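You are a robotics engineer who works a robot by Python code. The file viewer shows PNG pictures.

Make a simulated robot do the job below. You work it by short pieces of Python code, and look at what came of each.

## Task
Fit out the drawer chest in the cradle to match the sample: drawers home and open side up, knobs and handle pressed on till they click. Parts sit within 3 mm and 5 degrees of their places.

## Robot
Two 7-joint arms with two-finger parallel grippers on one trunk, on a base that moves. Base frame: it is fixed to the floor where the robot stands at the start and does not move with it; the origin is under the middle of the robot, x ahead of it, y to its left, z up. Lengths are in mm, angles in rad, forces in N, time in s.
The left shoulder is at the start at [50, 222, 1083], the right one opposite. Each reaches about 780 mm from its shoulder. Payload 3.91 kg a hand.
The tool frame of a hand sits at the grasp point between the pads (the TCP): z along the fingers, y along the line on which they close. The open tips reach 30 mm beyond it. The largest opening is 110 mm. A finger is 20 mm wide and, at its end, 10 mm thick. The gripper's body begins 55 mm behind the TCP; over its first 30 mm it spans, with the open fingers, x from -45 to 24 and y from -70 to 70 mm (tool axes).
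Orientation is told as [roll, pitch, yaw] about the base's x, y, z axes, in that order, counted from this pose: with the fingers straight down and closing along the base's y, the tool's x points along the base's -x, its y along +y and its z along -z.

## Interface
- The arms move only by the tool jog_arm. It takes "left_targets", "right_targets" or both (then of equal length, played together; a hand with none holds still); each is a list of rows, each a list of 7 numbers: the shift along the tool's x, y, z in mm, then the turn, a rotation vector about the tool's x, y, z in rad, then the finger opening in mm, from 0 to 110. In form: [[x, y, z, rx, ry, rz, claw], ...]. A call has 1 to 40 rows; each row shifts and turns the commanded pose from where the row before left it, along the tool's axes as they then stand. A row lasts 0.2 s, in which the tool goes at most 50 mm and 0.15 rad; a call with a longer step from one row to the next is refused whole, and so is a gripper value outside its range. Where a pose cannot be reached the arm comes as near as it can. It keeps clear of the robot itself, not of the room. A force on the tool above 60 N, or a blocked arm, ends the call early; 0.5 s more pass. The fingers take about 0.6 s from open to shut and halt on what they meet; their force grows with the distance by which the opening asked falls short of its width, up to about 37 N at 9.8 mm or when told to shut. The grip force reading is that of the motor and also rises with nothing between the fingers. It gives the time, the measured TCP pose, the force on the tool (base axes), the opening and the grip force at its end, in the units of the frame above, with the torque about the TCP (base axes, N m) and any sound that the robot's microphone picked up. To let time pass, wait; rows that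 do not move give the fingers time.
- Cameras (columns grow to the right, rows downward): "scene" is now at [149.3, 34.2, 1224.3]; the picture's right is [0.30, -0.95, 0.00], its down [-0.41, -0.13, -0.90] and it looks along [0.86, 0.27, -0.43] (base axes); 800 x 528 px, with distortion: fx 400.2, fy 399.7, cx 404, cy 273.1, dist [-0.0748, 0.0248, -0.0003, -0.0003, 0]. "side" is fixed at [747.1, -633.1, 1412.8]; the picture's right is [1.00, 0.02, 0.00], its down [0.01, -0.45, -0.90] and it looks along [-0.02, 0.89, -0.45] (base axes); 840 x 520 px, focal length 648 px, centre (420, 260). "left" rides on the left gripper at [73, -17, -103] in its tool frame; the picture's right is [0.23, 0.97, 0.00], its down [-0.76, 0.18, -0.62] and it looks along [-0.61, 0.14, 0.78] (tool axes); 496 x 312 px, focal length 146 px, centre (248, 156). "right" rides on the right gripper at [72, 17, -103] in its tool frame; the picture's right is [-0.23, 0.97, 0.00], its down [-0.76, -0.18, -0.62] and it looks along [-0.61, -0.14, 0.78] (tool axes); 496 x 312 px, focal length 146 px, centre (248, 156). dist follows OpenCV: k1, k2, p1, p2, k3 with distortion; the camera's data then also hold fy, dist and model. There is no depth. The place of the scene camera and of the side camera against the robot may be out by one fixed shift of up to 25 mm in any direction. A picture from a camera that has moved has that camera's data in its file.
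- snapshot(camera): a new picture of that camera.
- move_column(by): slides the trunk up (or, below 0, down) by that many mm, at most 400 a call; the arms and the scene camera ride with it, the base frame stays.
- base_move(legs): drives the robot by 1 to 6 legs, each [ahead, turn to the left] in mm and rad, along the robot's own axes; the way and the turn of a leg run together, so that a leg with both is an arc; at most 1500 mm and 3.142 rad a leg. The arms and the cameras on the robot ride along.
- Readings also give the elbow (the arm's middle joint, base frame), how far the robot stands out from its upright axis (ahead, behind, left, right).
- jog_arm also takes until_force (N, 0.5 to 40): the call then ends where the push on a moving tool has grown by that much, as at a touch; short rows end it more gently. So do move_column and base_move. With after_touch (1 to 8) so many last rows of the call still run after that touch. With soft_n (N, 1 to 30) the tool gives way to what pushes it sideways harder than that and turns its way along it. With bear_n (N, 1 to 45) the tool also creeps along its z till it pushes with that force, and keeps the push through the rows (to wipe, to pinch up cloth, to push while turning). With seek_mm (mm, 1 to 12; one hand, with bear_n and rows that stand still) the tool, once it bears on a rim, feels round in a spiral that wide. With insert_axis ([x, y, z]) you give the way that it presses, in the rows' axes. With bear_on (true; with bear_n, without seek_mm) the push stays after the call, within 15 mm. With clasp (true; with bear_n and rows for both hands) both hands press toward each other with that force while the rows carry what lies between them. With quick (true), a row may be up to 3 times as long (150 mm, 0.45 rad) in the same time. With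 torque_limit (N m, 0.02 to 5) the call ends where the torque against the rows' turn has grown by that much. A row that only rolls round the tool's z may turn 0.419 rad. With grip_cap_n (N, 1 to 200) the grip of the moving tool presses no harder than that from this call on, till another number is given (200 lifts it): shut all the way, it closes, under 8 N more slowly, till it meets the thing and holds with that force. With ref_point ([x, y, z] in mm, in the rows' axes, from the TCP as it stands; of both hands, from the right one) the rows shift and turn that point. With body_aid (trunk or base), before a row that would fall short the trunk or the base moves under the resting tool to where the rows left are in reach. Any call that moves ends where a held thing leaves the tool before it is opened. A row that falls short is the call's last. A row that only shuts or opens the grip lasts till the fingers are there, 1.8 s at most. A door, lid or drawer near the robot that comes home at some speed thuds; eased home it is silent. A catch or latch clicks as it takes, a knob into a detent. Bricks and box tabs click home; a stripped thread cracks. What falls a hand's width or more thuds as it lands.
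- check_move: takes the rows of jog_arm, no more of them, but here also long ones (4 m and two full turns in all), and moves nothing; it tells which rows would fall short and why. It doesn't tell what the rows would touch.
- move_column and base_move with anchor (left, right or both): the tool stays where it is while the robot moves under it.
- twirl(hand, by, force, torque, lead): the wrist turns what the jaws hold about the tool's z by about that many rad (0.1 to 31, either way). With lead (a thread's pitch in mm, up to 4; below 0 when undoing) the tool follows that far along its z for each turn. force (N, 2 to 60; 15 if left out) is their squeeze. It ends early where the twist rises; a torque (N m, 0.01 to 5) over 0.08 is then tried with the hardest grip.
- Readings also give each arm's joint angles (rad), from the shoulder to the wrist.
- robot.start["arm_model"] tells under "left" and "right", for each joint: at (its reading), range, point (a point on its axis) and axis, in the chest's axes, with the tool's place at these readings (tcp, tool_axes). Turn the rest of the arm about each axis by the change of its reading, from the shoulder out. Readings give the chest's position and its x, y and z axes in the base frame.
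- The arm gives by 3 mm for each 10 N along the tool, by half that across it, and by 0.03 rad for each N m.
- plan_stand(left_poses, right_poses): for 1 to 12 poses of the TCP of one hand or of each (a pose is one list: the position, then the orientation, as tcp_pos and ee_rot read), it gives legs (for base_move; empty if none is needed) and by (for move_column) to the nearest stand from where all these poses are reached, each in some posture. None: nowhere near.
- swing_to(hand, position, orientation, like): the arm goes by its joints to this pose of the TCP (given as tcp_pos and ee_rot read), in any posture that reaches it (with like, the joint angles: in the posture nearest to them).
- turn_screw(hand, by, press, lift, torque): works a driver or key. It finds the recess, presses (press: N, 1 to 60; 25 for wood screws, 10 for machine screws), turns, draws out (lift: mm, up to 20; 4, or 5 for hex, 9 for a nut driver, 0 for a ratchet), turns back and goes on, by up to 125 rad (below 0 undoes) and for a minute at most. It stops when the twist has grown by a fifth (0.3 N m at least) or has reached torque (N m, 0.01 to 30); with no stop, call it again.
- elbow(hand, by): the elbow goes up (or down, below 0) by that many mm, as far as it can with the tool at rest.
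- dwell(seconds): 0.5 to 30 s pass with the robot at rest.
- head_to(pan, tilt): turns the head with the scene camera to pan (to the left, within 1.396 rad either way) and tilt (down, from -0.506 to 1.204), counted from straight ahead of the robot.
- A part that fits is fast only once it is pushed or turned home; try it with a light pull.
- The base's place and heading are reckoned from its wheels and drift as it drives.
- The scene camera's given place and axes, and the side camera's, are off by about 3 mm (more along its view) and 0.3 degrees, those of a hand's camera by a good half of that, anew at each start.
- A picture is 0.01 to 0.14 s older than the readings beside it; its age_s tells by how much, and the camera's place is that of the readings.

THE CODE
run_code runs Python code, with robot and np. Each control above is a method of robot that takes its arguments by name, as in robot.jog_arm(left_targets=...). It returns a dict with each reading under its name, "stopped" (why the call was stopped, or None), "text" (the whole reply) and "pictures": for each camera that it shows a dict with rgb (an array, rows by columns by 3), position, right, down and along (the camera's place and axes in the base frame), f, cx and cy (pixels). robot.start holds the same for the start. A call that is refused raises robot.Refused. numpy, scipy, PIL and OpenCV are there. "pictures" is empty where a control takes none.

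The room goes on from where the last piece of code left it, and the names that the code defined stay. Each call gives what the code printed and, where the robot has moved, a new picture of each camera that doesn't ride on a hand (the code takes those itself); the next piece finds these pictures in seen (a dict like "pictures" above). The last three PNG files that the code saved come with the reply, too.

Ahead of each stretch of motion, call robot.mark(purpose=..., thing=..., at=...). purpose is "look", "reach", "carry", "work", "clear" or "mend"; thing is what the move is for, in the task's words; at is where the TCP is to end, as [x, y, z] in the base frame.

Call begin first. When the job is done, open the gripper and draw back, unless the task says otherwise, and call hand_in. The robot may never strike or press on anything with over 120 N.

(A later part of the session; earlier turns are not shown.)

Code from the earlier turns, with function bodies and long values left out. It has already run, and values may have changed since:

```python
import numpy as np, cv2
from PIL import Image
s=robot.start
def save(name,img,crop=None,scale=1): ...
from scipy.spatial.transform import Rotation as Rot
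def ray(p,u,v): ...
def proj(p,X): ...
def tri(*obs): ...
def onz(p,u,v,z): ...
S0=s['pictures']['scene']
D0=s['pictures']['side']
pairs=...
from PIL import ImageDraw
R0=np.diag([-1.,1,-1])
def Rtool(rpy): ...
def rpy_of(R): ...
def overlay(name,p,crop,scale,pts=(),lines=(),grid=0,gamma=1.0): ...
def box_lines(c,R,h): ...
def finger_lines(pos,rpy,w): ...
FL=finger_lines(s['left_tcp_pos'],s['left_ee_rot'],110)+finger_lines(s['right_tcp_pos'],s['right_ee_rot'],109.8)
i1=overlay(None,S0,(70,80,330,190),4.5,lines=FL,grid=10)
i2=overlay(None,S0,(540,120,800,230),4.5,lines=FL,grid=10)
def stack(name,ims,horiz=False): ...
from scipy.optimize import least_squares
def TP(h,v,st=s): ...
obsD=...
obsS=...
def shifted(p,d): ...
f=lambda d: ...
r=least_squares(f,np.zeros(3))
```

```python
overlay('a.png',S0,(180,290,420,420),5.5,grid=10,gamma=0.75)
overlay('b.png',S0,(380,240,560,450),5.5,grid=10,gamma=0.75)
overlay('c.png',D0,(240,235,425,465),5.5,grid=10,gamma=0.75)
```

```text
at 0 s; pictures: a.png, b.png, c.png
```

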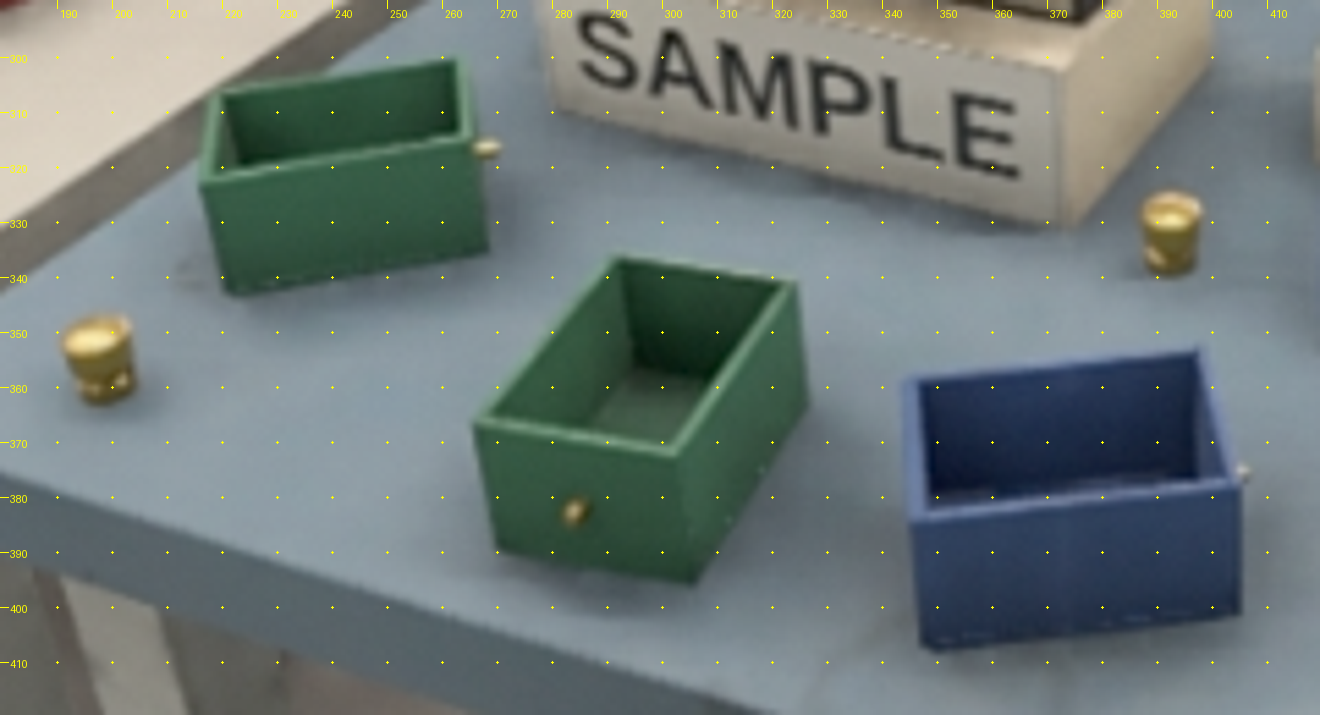

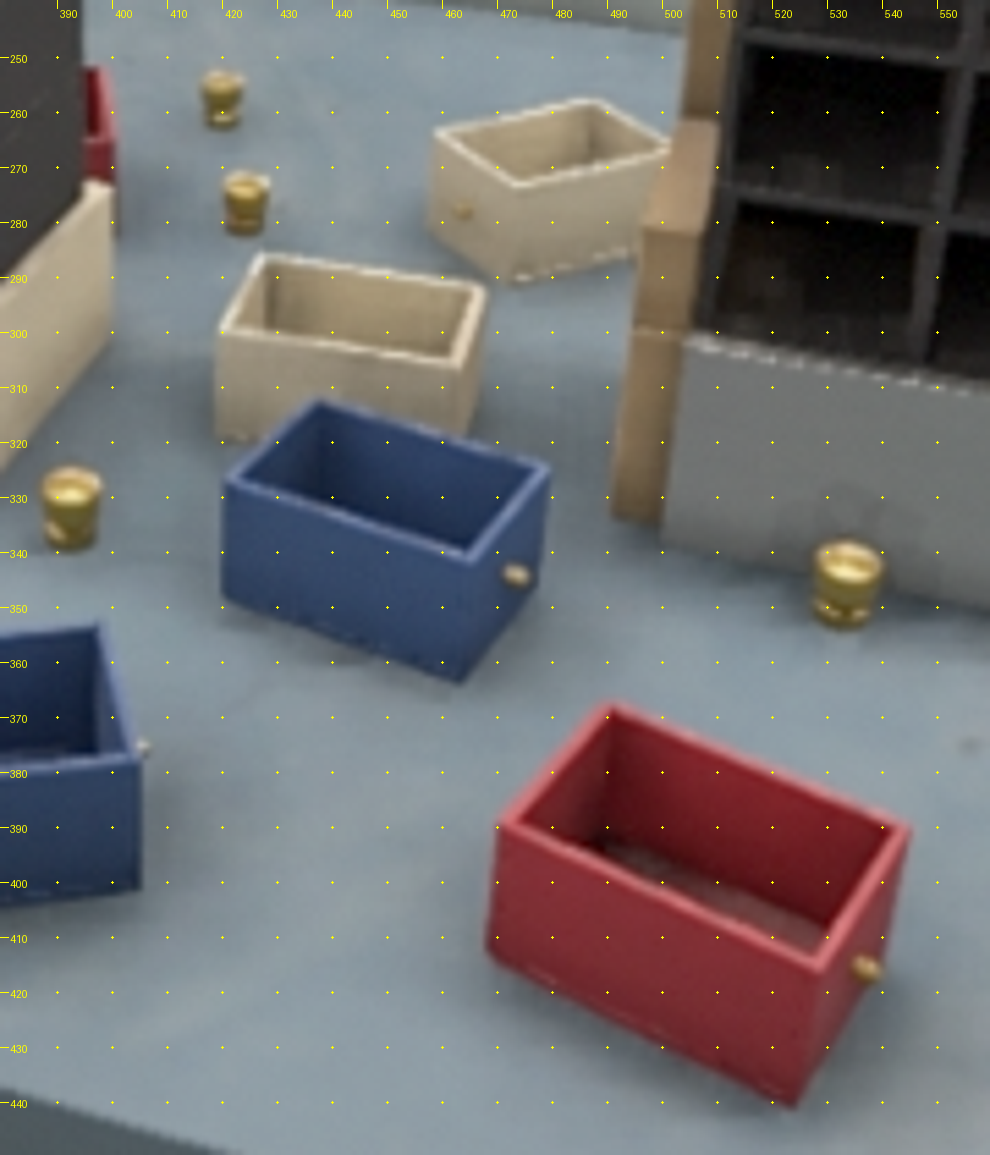

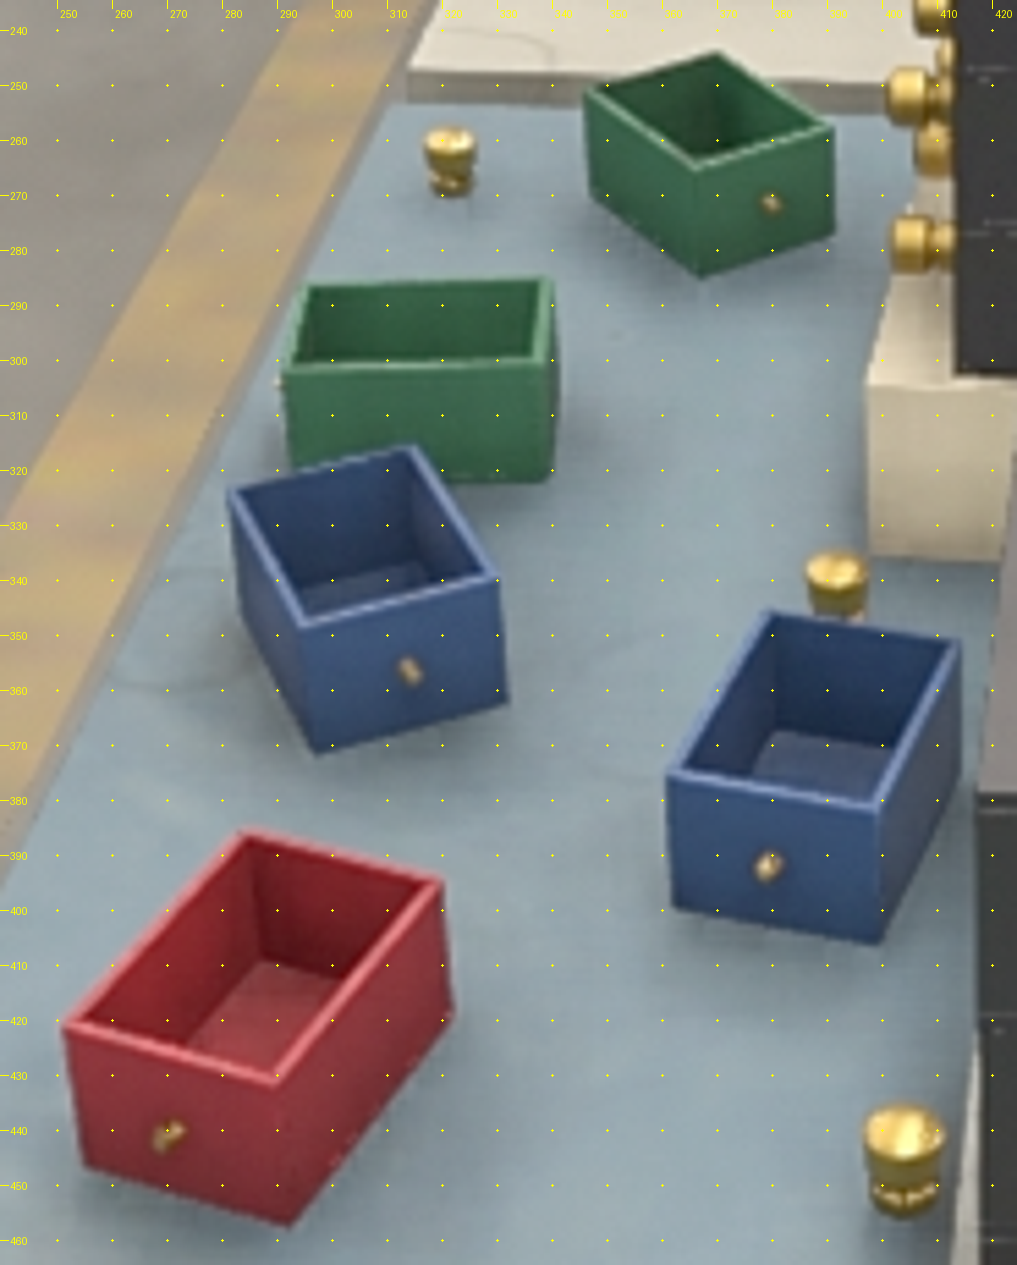

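```python
overlay('a.png',D0,(465,235,615,445),6,grid=10,gamma=0.75)
overlay('b.png',S0,(265,165,435,340),7,grid=10,gamma=0.75)
overlay('c.png',D0,(385,155,505,345),7,grid=10,gamma=0.75)
```

```text
at 0 s; pictures: a.png, b.png, c.png
```

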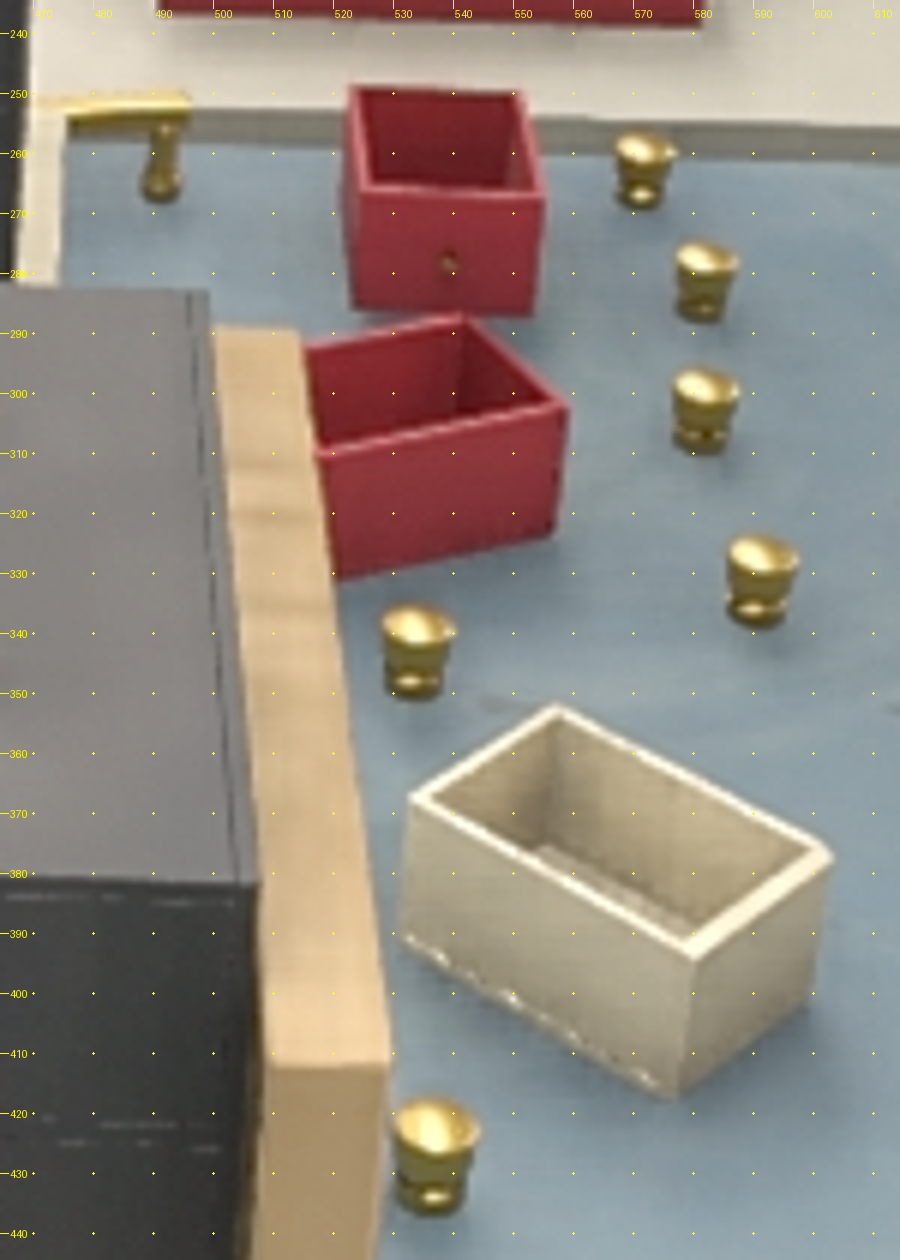

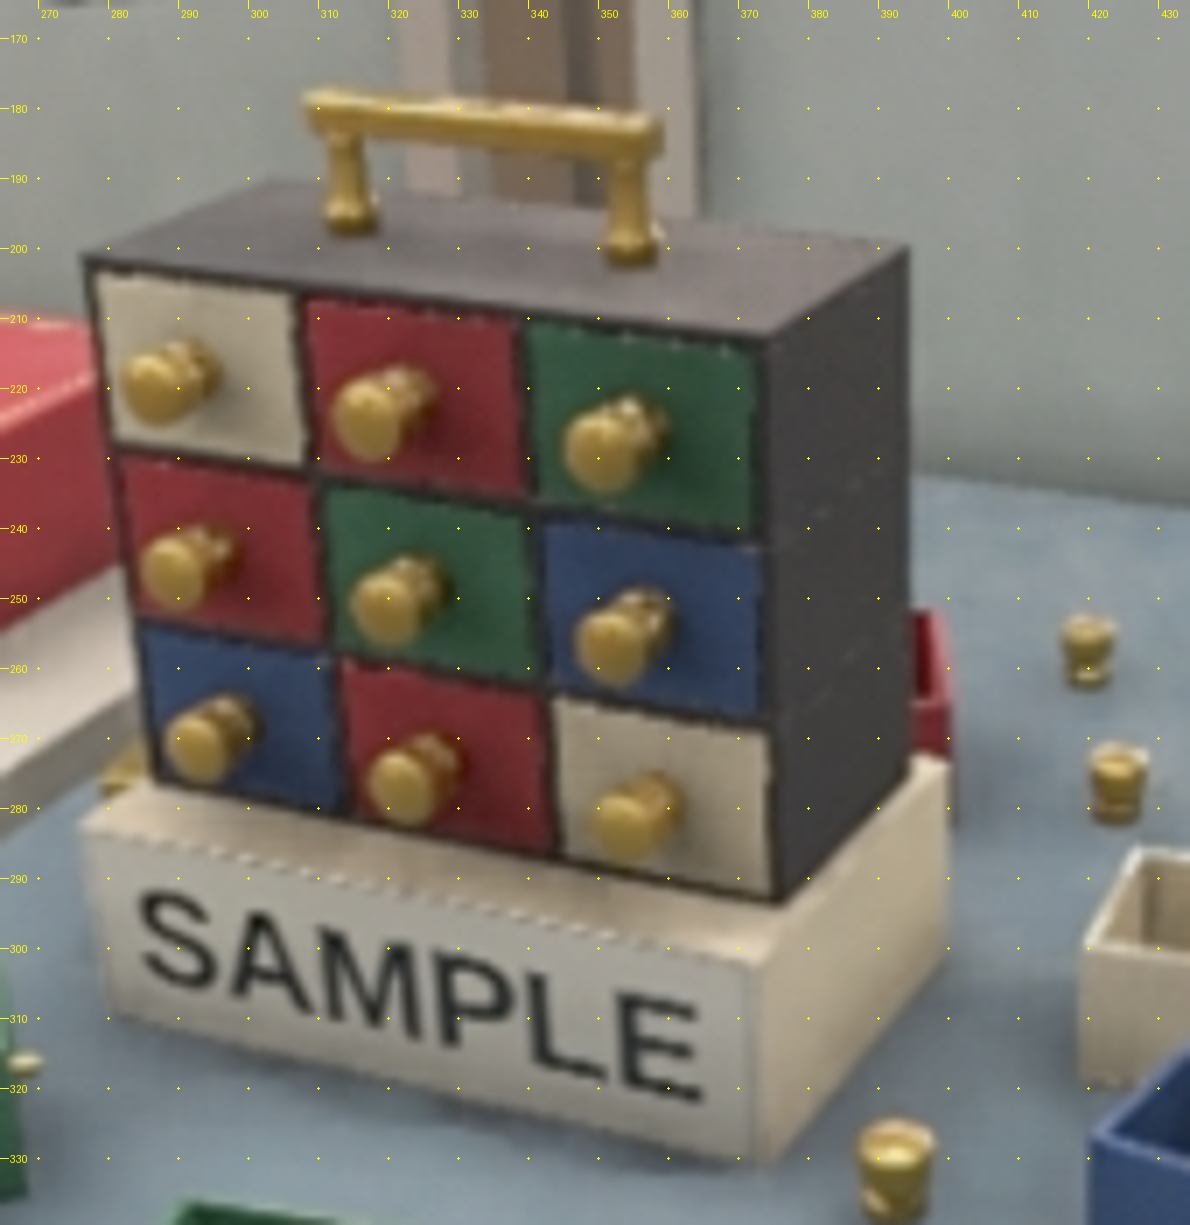

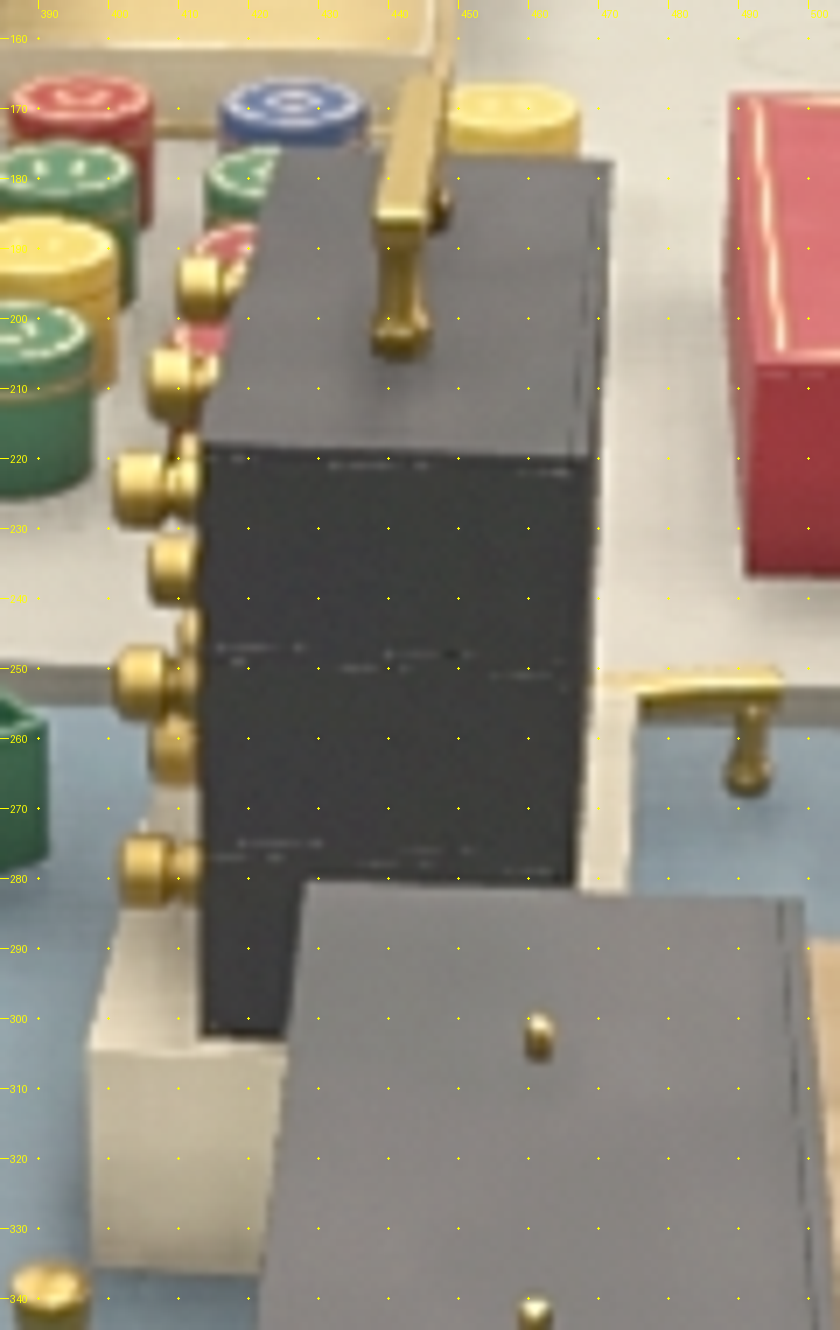

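```python
def corr(p,d,w):
    q=dict(p);q['position']=np.array(p['position'])+d;Rw=Rot.from_rotvec(w).as_matrix()
    for k in('right','down','along'): q[k]=Rw@np.array(p[k])
    return q
sh0=np.array([1.4,-4.8,-11.8])
Sx=shifted(S0,sh0);Dx=shifted(D0,sh0)
DR={ # name: {cam:(top pts,bottom pts,pin)}
'R1':{'D':([(251,420.5),(289.5,432),(320.3,394),(284,385.2)],[(254.7,446.5),(292.5,457.7),(322,419.5)]),'S':([(470.3,389),(490.7,367),(545.3,390.3),(528.3,416)],[(468,412.5),(524,441)])},
'B1':{'D':([(360.6,375),(399,381.8),(414.6,351),(379.3,345.3)],[(361.8,399.7),(399.3,406.3)]),'S':([(420,326.5),(437.5,312),(479.7,324.5),(465,341.8)],[(420,348.5),(463,364)])},
'B2':{'D':([(280.7,323.5),(314.7,315.3),(330.2,339.3),(294.7,348.7)],[(297,372),(332,362.3)]),'S':([(343.8,358.2),(398,352.5),(405.3,377.5),(345.5,384.3)],[(347,408),(405,401)])},
'G2':{'D':([(295.3,286),(340.2,284.5),(338.5,301),(291,301)],[(339,322)]),'S':([(265.4,366.5),(291,335.7),(324.7,341),(302.3,372.8)],[(270,389.7),(306,396),(326.7,362.7)])},
'G1':{'D':([(345.6,251),(369.7,243.8),(391.5,257.5),(366,265)],[(367,285),(391.3,276.7),(347,270)]),'S':([(215.7,322.8),(218.8,306),(263,300),(265.3,315.2)],[(220.6,343.5),(268.3,335.3)])},
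'C1':{'S':([(419,299.8),(426.3,285.5),(468,291.7),(463.3,306.7)],[(418.7,319.5)])},
'C2':{'D':([(532.3,367.3),(557.3,351.6),(603.6,377),(579.8,394.5)],[(531,390.7),(577,418),(599.7,400.3)]),'S':([(458.3,263.8),(486.5,257.3),(473.5,273.7)],[(472,291),(457.7,281)])},
'R2':{'D':([(541,286.3),(559.3,302.3)],[(556.5,323.3)]),'S':([(397.8,251.5),(400.7,264.5)],[])},
'R3':{'D':([(522.7,248.7),(551.5,249.5),(555.3,267),(524.2,266.3)],[(523.3,286),(553.3,287)])},
}
for k,v in DR.items():
    for c,(t,b) in v.items():
        P=Sx if c=='S' else Dx
        print(k,c,[onz(P,*q,863).round(0)[:2].tolist() for q in t],[onz(P,*q,818).round(0)[:2].tolist() for q in b])
for a,b in(((528.3,416),(251,420.5)),((524,441),(254.7,446.5)),((545.3,390.3),(289.5,432)),((465,341.8),(360.6,375)),((463,364),(361.8,399.7))): print(*tri((Sx,*a),(Dx,*b)))
```

```text
R1 D [[525.0, -10.0], [577.0, -30.0], [603.0, 43.0], [551.0, 61.0]] [[523.0, -7.0], [576.0, -26.0], [601.0, 46.0]]
R1 S [[548.0, 66.0], [599.0, 46.0], [572.0, -26.0], [521.0, -7.0]] [[552.0, 66.0], [524.0, -8.0]]
B1 D [[651.0, 86.0], [705.0, 72.0], [724.0, 145.0], [671.0, 159.0]] [[651.0, 89.0], [704.0, 76.0]]
B1 S [[668.0, 165.0], [719.0, 148.0], [701.0, 75.0], [647.0, 89.0]] [[671.0, 165.0], [652.0, 90.0]]
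B2 D [[513.0, 215.0], [562.0, 241.0], [597.0, 173.0], [549.0, 147.0]] [[547.0, 152.0], [596.0, 178.0]]
B2 S [[557.0, 245.0], [593.0, 177.0], [544.0, 151.0], [509.0, 220.0]] [[512.0, 223.0], [548.0, 152.0]]
G2 D [[513.0, 336.0], [589.0, 343.0], [594.0, 287.0], [515.0, 285.0]] [[591.0, 294.0]]
G2 S [[507.0, 340.0], [583.0, 346.0], [587.0, 290.0], [511.0, 285.0]] [[510.0, 343.0], [515.0, 287.0], [591.0, 294.0]]
G1 D [[582.0, 477.0], [625.0, 511.0], [672.0, 451.0], [627.0, 419.0]] [[626.0, 425.0], [670.0, 459.0], [581.0, 485.0]]
G1 S [[577.0, 484.0], [623.0, 516.0], [665.0, 454.0], [622.0, 420.0]] [[581.0, 489.0], [628.0, 425.0]]
C1 S [[750.0, 189.0], [808.0, 191.0], [806.0, 111.0], [749.0, 110.0]] [[756.0, 190.0]]
C2 D [[889.0, 109.0], [931.0, 148.0], [984.0, 88.0], [944.0, 50.0]] [[892.0, 114.0], [946.0, 57.0], [985.0, 95.0]]
C2 S [[925.0, 151.0], [979.0, 97.0], [886.0, 112.0]] [[896.0, 114.0], [934.0, 151.0]]
R2 D [[936.0, 344.0], [958.0, 290.0]] [[959.0, 297.0]]
R2 S [[952.0, 295.0], [885.0, 267.0]] []
R3 D [[922.0, 495.0], [977.0, 492.0], [972.0, 418.0], [916.0, 420.0]] [[918.0, 427.0], [974.0, 424.0]]
[523.7  -7.3 860.4] [0.1, 0.1]
[523.7  -8.1 818.7] [0.1, 0.1]
[575.9 -26.7 859.9] [0.0, 0.0]
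[650.9  89.7 860.3] [0.2, 0.2]
[651.   89.8 818. ] [0.5, 0.5]
at 0 s; pictures: none, as the robot has not moved
```

```python
def Rz(a): return Rot.from_rotvec([0,0,a]).as_matrix()
init={'R1':(562,18,-110),'B1':(686,118,-105),'B2':(553,196,-62),'G2':(550,313,-177),'G1':(625,467,-54),'C1':(780,150,91),'C2':(936,101,133),'R2':(912,305,-158),'R3':(947,457,-93)}
names=list(init)
def dcorners(x,y,a,L,W,z): return np.array([[x,y,z]])+np.array([[sa*L/2,sb*W/2,0] for sa in(1,-1) for sb in(1,-1)])@Rz(a).T
OB=[]
for k,v in DR.items():
    x,y,a=init[k]
    for c,(t,b) in v.items():
        P=Sx if c=='S' else Dx
        for lvl,pts in((1,t),(0,b)):
            q=proj(P,dcorners(x,y,np.radians(a),78,56,818+42*lvl))
            for uv in pts:
                i=np.argmin(np.linalg.norm(q-uv,axis=1)); OB.append((k,c,lvl,i,uv))
                if np.linalg.norm(q[i]-uv)>5: print('far',k,c,uv,q[i])
# chest: origin at top front centre; local x = depth (into chest), y = left
def chestpt(cp,u,v,w): return np.array([cp[0],cp[1],cp[2]])+Rz(cp[3])@np.array([u,v,w])
def unpack(z):
    o={};o['sh']=z[0:3];o['dS']=z[3:6];o['wS']=z[6:9]*1e-3;o['dD']=z[9:12];o['wD']=z[12:15]*1e-3
    o['zt'],o['L'],o['W'],o['H']=z[15:19];o['cp']=np.r_[z[19:22],z[22]*1e-2];o['CD'],o['CW'],o['py'],o['pz'],o['z1']=z[23:28];o['sp']=np.r_[z[28:31],z[31]*1e-2];o['CH']=z[32]
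    o['dr']={k:np.r_[z[33+3*i:35+3*i],np.radians(z[35+3*i])] for i,k in enumerate(names)}
    return o
def resid(z):
    o=unpack(z);P={'S':corr(S0,o['sh']+o['dS'],o['wS']),'D':corr(D0,o['sh']+o['dD'],o['wD'])};r=[]
    for k,c,l,i,uv in OB: r+=list((proj(P[c],dcorners(*o['dr'][k],o['L'],o['W'],o['zt']+l*o['H'])[i])[0]-uv)/0.5)
    for c,O in(('D',obsD),('S',obsS)):
        for X,uv in O: r+=list((proj(P[c],X)[0]-uv)/(0.8 if c=='D' else 1.5))
    cp=o['cp'];sp=o['sp'];CD,CW=o['CD'],o['CW'];py,pz,z1=o['py'],o['pz'],o['z1']
    L=[('S',cp,(0,CW/2,0),(516.2,214.7)),('S',cp,(0,-CW/2,0),(656.2,229.6)),('S',cp,(CD,CW/2,0),(521,200.5)),('S',cp,(CD,-CW/2,0),(645,213.3)),
       ('D',cp,(0,CW/2,0),(428,280.5)),('D',cp,(0,-CW/2,0),(417.2,378.5)),('D',cp,(CD,CW/2,0),(499.2,283)),('D',cp,(CD,-CW/2,0),(507.3,381.8)),
       ('S',cp,(0,py/2,-z1),(555.5,251.7)),('S',cp,(0,-py/2,-z1),(599.3,257)),('S',cp,(0,py/2,-z1-pz),(550.8,280)),('S',cp,(0,-py/2,-z1-pz),(593,286.2)),
       ('S',sp,(0,CW/2,0),(276,201)),('S',sp,(0,-CW/2,0),(374.5,212.5)),('S',sp,(CD,-CW/2,0),(394.5,199.7)),('S',sp,(CD,CW/2,0),(303,190)),('S',sp,(0,-CW/2,-o['CH']),(376,294)),('S',sp,(0,CW/2,-o['CH']),(286.7,276.5)),
       ('S',sp,(0,py/2,-z1),(309.3,232.5)),('S',sp,(0,-py/2,-z1),(341,237)),('S',sp,(0,py/2,-z1-pz),(312,257.8)),('S',sp,(0,-py/2,-z1-pz),(342.8,263)),
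       ('D',sp,(0,-CW/2,0),(413.2,217.8)),('D',sp,(CD,-CW/2,0),(470.5,219.7)),('D',sp,(CD,CW/2,0),(472.2,177.5)),('D',sp,(0,CW/2,0),(424,175.7)),('D',sp,(0,-CW/2,-o['CH']),(413,302.7))]
    for c,b,l,uv in L: r+=list((proj(P[c],chestpt(b,*l))[0]-uv)/0.5)
    r+=list(o['sh']/15)+list(o['dS']/2.)+list(o['dD']/2.)+list(o['wS']/0.004)+list(o['wD']/0.004)
    return np.array(r)
z0=np.r_[sh0,np.zeros(12),818,78,56,42,739,-55,1035,-2,85,185,60,48,50,738,370,1020,-2,148,np.concatenate([init[k] for k in names])]
r=least_squares(resid,z0,loss='soft_l1');o=unpack(r.x);print(np.sqrt(np.mean(r.fun**2)))
np.set_printoptions(precision=3)
for k,v in o.items():
    if k!='dr':print(k,v)
for k,v in o['dr'].items(): print(k,v[:2],np.degrees(v[2]))
np.set_printoptions(precision=1)
print(r.fun[-15-54:-15])
SC=corr(S0,o['sh']+o['dS'],o['wS']);DC=corr(D0,o['sh']+o['dD'],o['wD'])
zt=o['zt']
KN={'k1':(321.4,260.3),'k2':(391.8,337.8),'k3':(404,440.5),'k4':(571.8,259.3),'k5':(582.3,277.6),'k6':(582.1,298.6),'k7':(591.7,326.9),'k8':(534.2,338.6),'k9':(537.1,422.3)}
for k,uv in KN.items(): print(k,onz(DC,*uv,zt+20))
for a,b in(((197.3,350),KN['k1']),((392.5,327.8),KN['k2']),((533.9,341.8),KN['k3']),((420,254.7),KN['k7']),((424.2,273.3),KN['k8'])): print(*tri((SC,*a),(DC,*b)))
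print('pins',tri((SC,555.3,207.3),(DC,461.5,301)),tri((SC,611.3,213),(DC,461,341.5)))
```

```text
0.6789149703104509
sh [  0.895  -3.467 -11.304]
dS [ 0.662 -0.055 -0.83 ]
wS [-0.001 -0.    -0.003]
dD [-0.643 -0.005  0.636]
wD [-0.001  0.001 -0.   ]
zt 820.0616107175819
L 77.46270243087115
W 55.28294640789413
H 41.350935517141366
cp [ 738.08   -54.902 1036.497   -0.045]
CD 83.61624634390851
CW 189.1456182152847
py 61.93659710000467
pz 47.64759476654167
z1 49.98626410455608
sp [ 724.776  349.163 1026.985   -0.071]
CH 146.26110260866392
R1 [561.807  19.127] -110.12203590646973
B1 [686.336 118.97 ] -104.93648277362212
B2 [553.094 198.428] -62.83821267618875
G2 [550.433 316.224] -175.50108590522225
G1 [624.882 469.235] -53.69996533303487
C1 [781.052 149.399] 90.27398429170871
C2 [936.672 102.397] 133.75472220245146
R2 [910.392 305.129] -156.83759772472115
R3 [946.563 460.519] -94.03312209886509
[-0.1 -0.2  0.1  0.5 -0.1  0.1  0.2 -0.7  0.2  1.1 -0.6 -0.7 -0.4  0.5  1.  -0.1 -0.1 -0.5  0.5  0.2 -0.7  0.  -0.1  0.  -0.3  0.3 -0.5 -0.3  0.1 -0.8  0.6
  0.2  1.7  0.  -1.1  0.   0.5  0.2 -0.4  0.1  0.3 -0.  -0.3 -0.2  0.  -0.  -2.1  0.1 -0.2 -0.2  0.4  0.5  1.5  0. ]
k1 [531.8 483.4 840.1]
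k2 [684.7 215.1 840.1]
k3 [713.8 -15.3 840.1]
k4 [1018.2  497.2  840.1]
k5 [1023.3  421.7  840.1]
k6 [1007.3  344.1  840.1]
k7 [1004.2  253.1  840.1]
k8 [907.2 217.3 840.1]
k9 [884.3  22.  840.1]
[531.8 484.6 840. ] [0.5, 0.5]
[684.7 215.5 839.8] [0.0, 0.0]
[713.7 -13.6 838.7] [0.1, 0.1]
[1004.6  254.3  839. ] [0.3, 0.3]
[907.4 218.6 839. ] [0.1, 0.1]
pins (array([ 779.8,  -16.7, 1042.5]), [0.1, 0.1]) (array([ 776.4,  -96.5, 1042.4]), [0.1, 0.1])
at 0 s; pictures: none, as the robot has not moved
```

```python
LC=s['pictures']['left'];RC=s['pictures']['right']
i1=overlay(None,LC,(0,0,496,150),2.6,grid=20,gamma=0.7);i2=overlay(None,RC,(0,0,496,150),2.6,grid=20,gamma=0.7)
stack('a.png',[i1,i2])
overlay('b.png',S0,(0,300,500,528),2.6,grid=20,gamma=0.7)
overlay('c.png',D0,(0,380,260,520),4,grid=20,gamma=0.7)
print('edge',[onz(SC,*q,820) for q in((150,366),(300,408),(600,495),(700,523))],[onz(DC,*q,820) for q in((310,253),(180,519),(657,263),(805,519))])
print('wheel',onz(LC,235,8,50),onz(RC,221,2,50),tri((LC,235,8),(RC,221,2)))
print(tri((LC,276,90),(RC,331,53)))
```

```text
edge [array([495.2, 550.8, 820. ]), array([491.3, 281.5, 820. ]), array([470. , -90.3, 820. ]), array([ 464.2, -184.9,  820. ])] [array([495.4, 556.4, 820. ]), array([ 467.8, -124.1,  820. ]), array([1194.3,  524.3,  820. ]), array([1165.5, -109.9,  820. ])]
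wheel [140.6  85.9  50. ] [ 122.5 -159.7   50. ] (array([185.5,  -0.3, 450.9]), [121.9, 121.9])
(array([523.5, 487.4,  66.7]), [0.9, 0.9])
at 0 s; pictures: a.png, b.png, c.png
```

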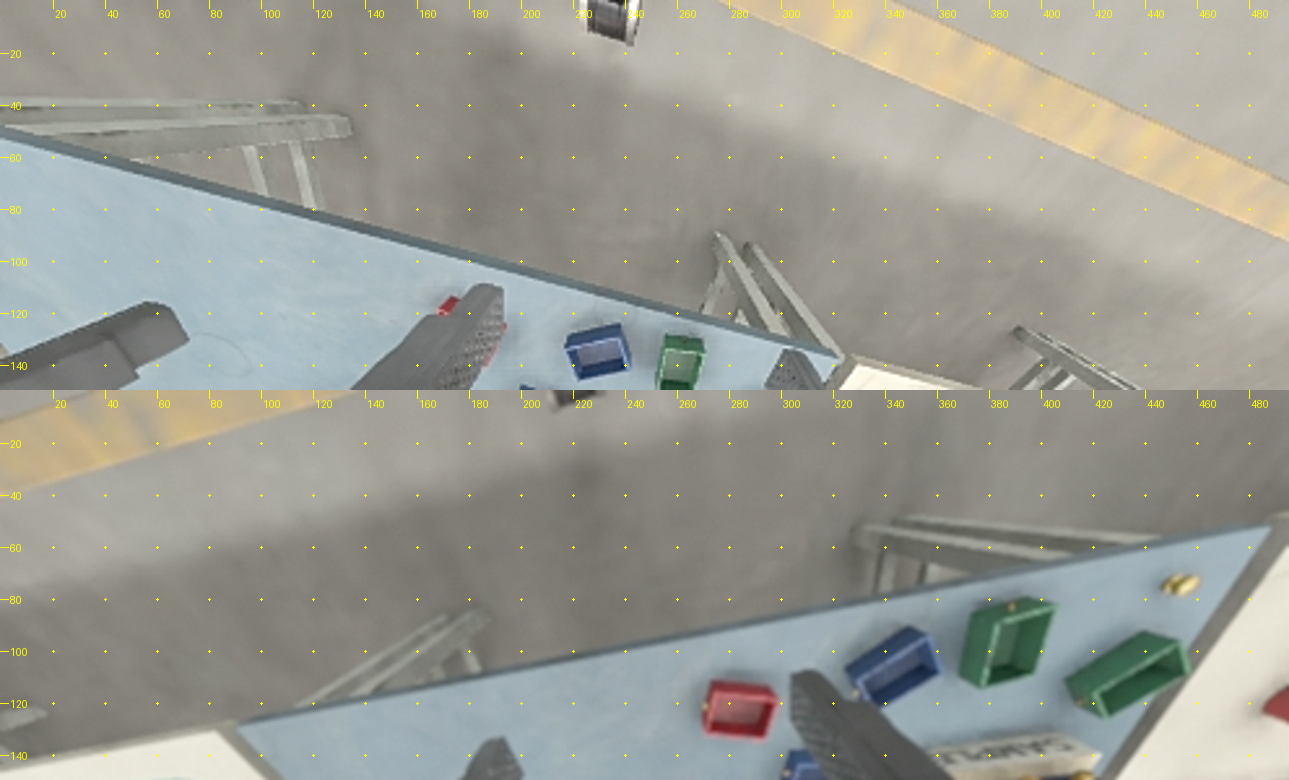

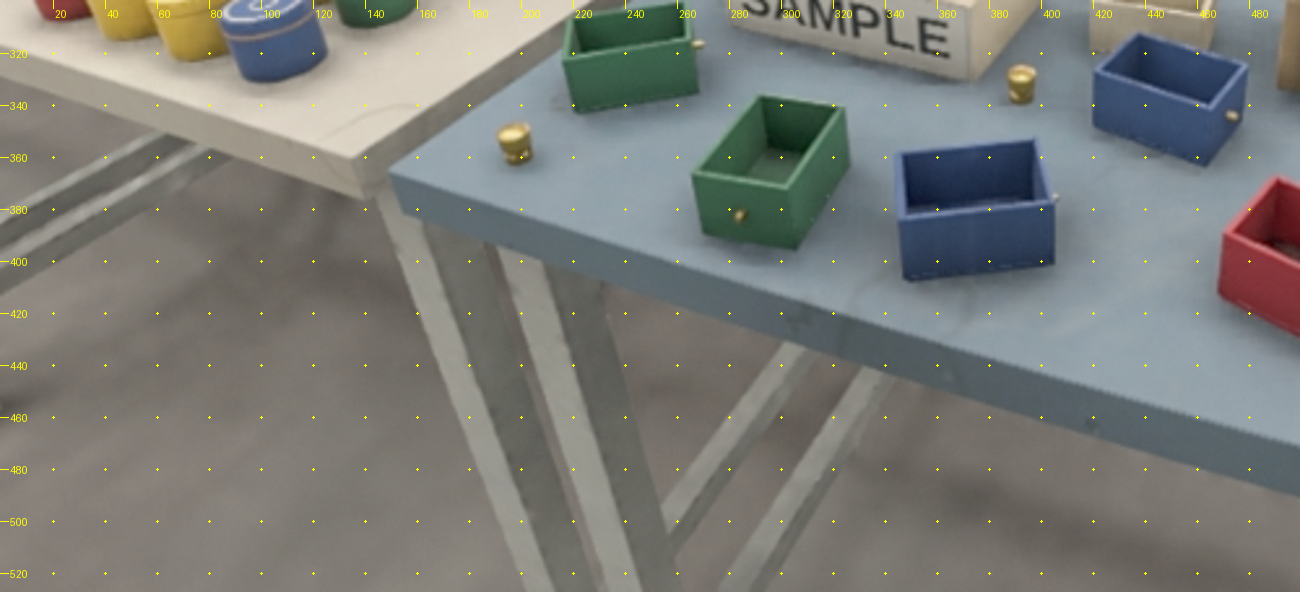

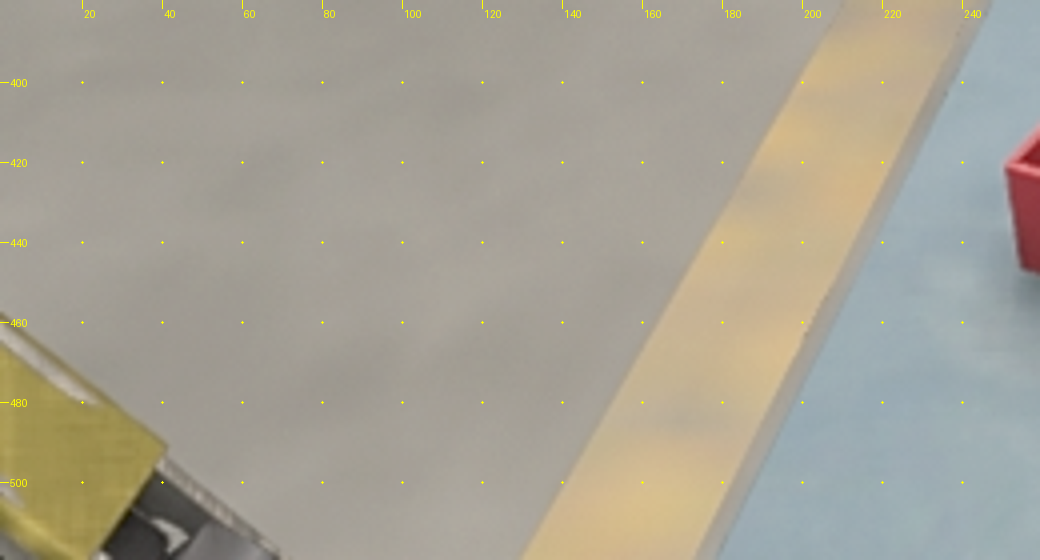

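```python
AM=s['arm_model']
def fk(h,q,full=False):
    m=AM[h];R=np.eye(3);t=np.zeros(3);P=[];A=[]
    for i in range(7):
        a=np.array(m['axis'][i]);a=a/np.linalg.norm(a);p=np.array(m['point'][i])
        P.append(R@p+t);A.append(R@a)
        th=q[i]-m['at'][i];K=np.array([[0,-a[2],a[1]],[a[2],0,-a[0]],[-a[1],a[0],0]]);Ri=np.eye(3)+np.sin(th)*K+(1-np.cos(th))*K@K
        t=t+R@(p-Ri@p);R=R@Ri
    pos=R@np.array(m['tcp'])+t;Rt=R@np.array(m['tool_axes']).T
    return (pos,Rt,np.array(P),np.array(A)) if full else (pos,Rt)
np.set_printoptions(precision=2)
for h in('left','right'):
    print(h);[print(x) for x in fk(h,np.zeros(7),True)]
np.set_printoptions(precision=1)
print(robot.check_move(right_targets=[[-150,50,250,0,0,0,80]]))
print(robot.check_move(left_targets=[[-680,200,350,0,0,0,80]]))
print(robot.plan_stand(left_poses=[[1023,422,854,0,0,0],[1018,497,854,0,0,0],[690,-55,914,0,-1.57,0]]))
import inspect
print([m for m in dir(robot) if not m.startswith('_')])
```

```text
left
[  49.81  222.16 -775.54]
[[-1.  0. -0.]
 [ 0.  1. -0.]
 [ 0. -0. -1.]]
[[  50.    157.8     0.  ]
 [  50.    222.2     0.  ]
 [  49.97  222.18  -89.32]
 [  70.01  222.12 -297.58]
 [  49.94  222.19 -389.66]
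 [  49.84  222.21 -585.54]
 [  49.8   222.21 -640.54]]
[[ 0. -1.  0.]
 [ 1.  0. -0.]
 [ 0. -0.  1.]
 [-0. -1. -0.]
 [ 0. -0.  1.]
 [-0. -1. -0.]
 [ 0.  0.  1.]]
right
[  50.06 -222.41 -775.66]
[[-1.  0.  0.]
 [ 0.  1. -0.]
 [-0. -0. -1.]]
[[  50.   -157.8     0.  ]
 [  50.   -222.2     0.  ]
 [  49.98 -222.28  -89.29]
 [  69.99 -222.27 -297.64]
 [  50.08 -222.34 -389.88]
 [  50.06 -222.41 -585.66]
 [  50.07 -222.41 -640.66]]
[[ 0. -1.  0.]
 [-1.  0. -0.]
 [ 0. -0. -1.]
 [ 0. -1.  0.]
 [ 0. -0. -1.]
 [ 0. -1.  0.]
 [ 0. -0. -1.]]
{'stopped': None, 'text': 'every row is in reach', 'every row is in reach': '', 'pictures': {}}
{'stopped': None, 'text': 'left hand would fall short: row 1 (row 1: joint 1, 2 at its end (1 is at the shoulder); short by 558.0 mm and 0.0 rad; no clear posture reaches the last pose from here; it does with the base 600.0 mm ahead and 0.0 to the left; with body_aid the robot looks for a place from which the rows are in reach)', 'left hand would fall short': 'row 1 (row 1: joint 1, 2 at its end (1 is at the shoulder); short by 558.0 mm and 0.0 rad; no clear posture reaches the last pose from here; it does with the base 600.0 mm ahead and 0.0 to the left; with body_aid the robot looks for a place from which the rows are in reach)', 'pictures': {}}
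{'stopped': None, 'text': 'legs: None\nby: None', 'legs': None, 'by': None, 'pictures': {}}
['Refused', 'start']
at 0 s; pictures: scene, side
```

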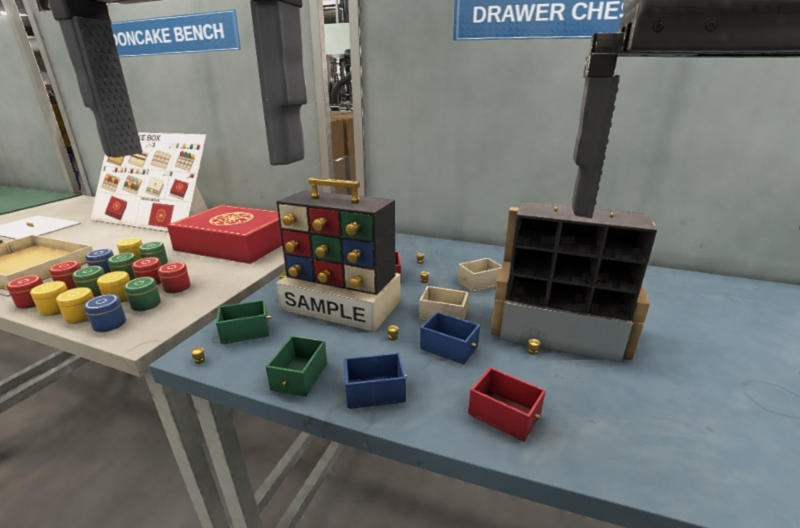

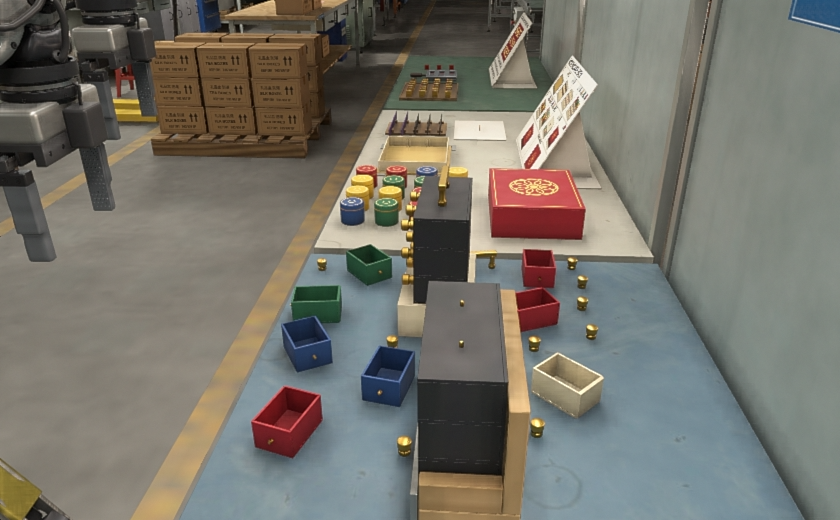

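```python
def Rx(a): c,s_=np.cos(a),np.sin(a);return np.array([[1,0,0],[0,c,-s_],[0,s_,c]])
def Ry(a): c,s_=np.cos(a),np.sin(a);return np.array([[c,0,s_],[0,1,0],[-s_,0,c]])
def Rz(a): c,s_=np.cos(a),np.sin(a);return np.array([[c,-s_,0],[s_,c,0],[0,0,1]])
LIM=np.array(AM['left']['range']);SG={'left':1,'right':-1}
UA=np.array([20,0,-297.6]);FA=np.array([-20,0,-288.0])
def afk(h,q):
    g=SG[h];S=np.array([50,222.2*g,0]);R=Ry(-q[0])@Rx(g*q[1])@Rz(g*q[2]);E=S+R@UA;R=R@Ry(-q[3]);W=E+R@FA
    R=R@Rz(g*q[4])@Ry(-q[5])@Rz(g*q[6])@R0
    return W+190*R[:,2],R,S,E,W
print(afk('left',AM['left']['at'])[:2],afk('right',AM['right']['at'])[:2])
_q4=np.linspace(0.14,2.7,600);_d=np.array([np.linalg.norm(UA+Ry(-a)@FA) for a in _q4])
def wrap(a): return (a+np.pi)%(2*np.pi)-np.pi
PSI=np.radians(np.arange(-180,180,4.))
def ik(h,pos,R,psi=PSI):
    # chest-frame pose -> arrays q(n,7), elbow(n,3), psi ; psi=0 elbow up, + outward
    g=SG[h];S=np.array([50,222.2*g,0]);W=pos-190*R[:,2];v=W-S;d=np.linalg.norm(v)
    if d>_d[0] or d<_d[-1]: return np.zeros((0,7)),np.zeros((0,3)),np.zeros(0)
    q4=np.interp(-d,-_d,_q4);w=UA+Ry(-q4)@FA;a1=w/np.linalg.norm(w);a2=UA-a1*(UA@a1);a2/=np.linalg.norm(a2);A=np.c_[a1,a2,np.cross(a1,a2)]
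    b1=v/d;up=np.array([-0.3,0,1.]);up=up-b1*(up@b1);up/=np.linalg.norm(up);out=np.cross(up,b1)*g
    b2=np.cos(psi)[:,None]*up+np.sin(psi)[:,None]*out;B=np.stack([np.broadcast_to(b1,b2.shape),b2,np.cross(b1,b2)],-1);Rs=B@A.T
    E=S+Rs@UA
    Rw=np.transpose(Rs@Ry(-q4),(0,2,1))@(R@R0)
    Q=[];EE=[];PP=[]
    b=np.arcsin(np.clip(-Rs[:,1,2],-1,1));a=np.arctan2(Rs[:,0,2],Rs[:,2,2]);c=np.arctan2(Rs[:,1,0],Rs[:,1,1])
    e=np.arccos(np.clip(Rw[:,2,2],-1,1));dd=np.arctan2(Rw[:,1,2],Rw[:,0,2]);f=np.arctan2(Rw[:,2,1],-Rw[:,2,0])
    for (a_,b_,c_) in((a,b,c),(a+np.pi,np.pi-b,c+np.pi)):
        for (d_,e_,f_) in((dd,e,f),(dd+np.pi,-e,f+np.pi)):
            q=wrap(np.stack([-a_,g*b_,g*c_,np.full(len(a),q4),g*d_,-e_,g*f_],-1))
            ok=np.all((q>LIM[:,0])&(q<LIM[:,1]),1);Q.append(q[ok]);EE.append(E[ok]);PP.append(psi[ok])
    return np.concatenate(Q),np.concatenate(EE),np.concatenate(PP)
p,R,*_=afk('left',AM['left']['at']);Q,E,P=ik('left',p,R);i=np.argmin(np.abs(Q-AM['left']['at']).sum(1));print(Q[i],np.degrees(P[i]),len(Q))
p,R,*_=afk('right',AM['right']['at']);Q,E,P=ik('right',p,R);i=np.argmin(np.abs(Q-AM['right']['at']).sum(1));print(Q[i],np.degrees(P[i]),len(Q))
# handle and the red box
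print('handle foot',onz(DC,491.2,266,823),'bar end',onz(DC,496,251,852),'bar',onz(DC,470,252.3,852),onz(SC,279.5,276,852),onz(SC,284,271.5,852))
print('sample handle',tri((SC,359,182),(DC,444.5,184.8)),tri((SC,354.7,201),(DC,441.5,203.5)),tri((SC,308,178.5),(DC,442.7,165.5)))
print('sample base',tri((SC,373.3,302),(DC,397.3,304)),tri((SC,373.5,331),(DC,397.5,335.5)),onz(SC,276,282,880),onz(SC,399.7,273.7,880))
print('sample knob tip',tri((SC,350.5,229),(DC,400.7,224.5)))
print('redbox',tri((SC,170.5,224),(DC,488.7,168)),tri((SC,246.5,235),(DC,492,206.5)),onz(DC,585,208,900))
print('cradle',tri((SC,508.5,208.5),(DC,500,289)),onz(DC,528.8,411.5,1022),tri((SC,648.7,303.3),(DC,418.5,485)),tri((SC,632,321.5),(DC,409.5,493.5)))
```

```text
(array([341. , 216. , 121.3]), array([[-1., -0.,  0.],
       [-0.,  1., -0.],
       [-0., -0., -1.]])) (array([398.6, -63.1,  91. ]), array([[-1.,  0.,  0.],
       [ 0.,  1.,  0.],
       [-0.,  0., -1.]]))
[-0.2  2.5  0.8  1.7  2.5 -1.8  0.7] 56.0 32
[ 2.1  0.3 -1.4  1.4  2.1 -2.   1.2] 92.0 36
handle foot [862.7 498.9 823. ] bar end [871.3 506.7 852. ] bar [820.2 499.9 852. ] [779.7 493.9 852. ] [801.5 496.9 852. ]
sample handle (array([ 764.6,  299. , 1062.7]), [0.5, 0.5]) (array([ 760.6,  306.6, 1029.8]), [0.2, 0.2]) (array([ 762.9,  394. , 1062.7]), [0.1, 0.1])
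sample base (array([692. , 251.5, 879.8]), [0.2, 0.2]) (array([691.6, 252.7, 820.7]), [0.8, 0.8]) [706.8 449.8 880. ] [808.5 242.3 880. ]
sample knob tip (array([ 697.6,  287.6, 1002.3]), [0.5, 0.5])
redbox (array([882.2, 877.4, 896.6]), [1.0, 1.0]) (array([871.6, 636.1, 894.1]), [0.5, 0.5]) [1061.3  615.3  900. ]
cradle (array([ 829.8,   54.4, 1019.2]), [0.7, 0.7]) [ 834.6 -176.9 1022. ] (array([ 735.8, -168.1,  922.7]), [0.5, 0.5]) (array([ 726.4, -150.3,  893.1]), [1.0, 1.0])
at 0 s; pictures: none, as the robot has not moved
```

```python
def tbox(pos,R,lo,hi):
    lo=np.array(lo,float);hi=np.array(hi,float);return box_lines(np.array(pos)+R@((lo+hi)/2),R,(hi-lo)/2)
L=[]
for h in('left','right'):
    p=np.array(s[h+'_tcp_pos']);R=Rtool(s[h+'_ee_rot'])
    L+=tbox(p,R,(-24,-55,-110),(24,55,-55))+tbox(p,R,(-45,-17,-110),(-24,17,-65))
overlay('a.png',DC,(0,0,220,280),5,lines=L,gamma=0.7)
overlay('b.png',DC,(0,0,220,280),5,grid=10,gamma=0.7)
def onplane(p,u,v,n,d0):
    o_,d=ray(p,u,v);n=np.array(n,float);return o_+d*(d0-o_@n)/(d@n)
p=np.array(s['right_tcp_pos'])
for nm,q in(('body bottom near corner',(46.5,166)),('silver near top',(34,113)),('silver far top',(95,85)),('silver near bottom',(42,142))): print(nm,onplane(DC,*q,(1,0,0),p[0]+24)-p)
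for nm,q in(('dark bottom near',(93,147)),('dark top near',(84,111)),('dark bottom far',(106,140))): print(nm,onplane(DC,*q,(1,0,0),p[0]+45)-p)
for nm,q in(('flange',(77,80)),('wrist',(72,30))): print(nm,onplane(DC,*q,(0,1,0),p[1])-p)
```

```text
body bottom near corner [ 24.  -57.4  55.9]
silver near top [ 24.  -55.1 100.1]
silver far top [ 24.   51.1 101.1]
silver near bottom [ 24.  -54.8  75.8]
dark bottom near [ 45.  -16.5  60.2]
dark top near [ 45.  -17.5  92.7]
dark bottom far [45.   8.6 59.4]
flange [ 35.6   0.  115.8]
wrist [ 41.3   0.  157.5]
at 0 s; pictures: a.png, b.png
```

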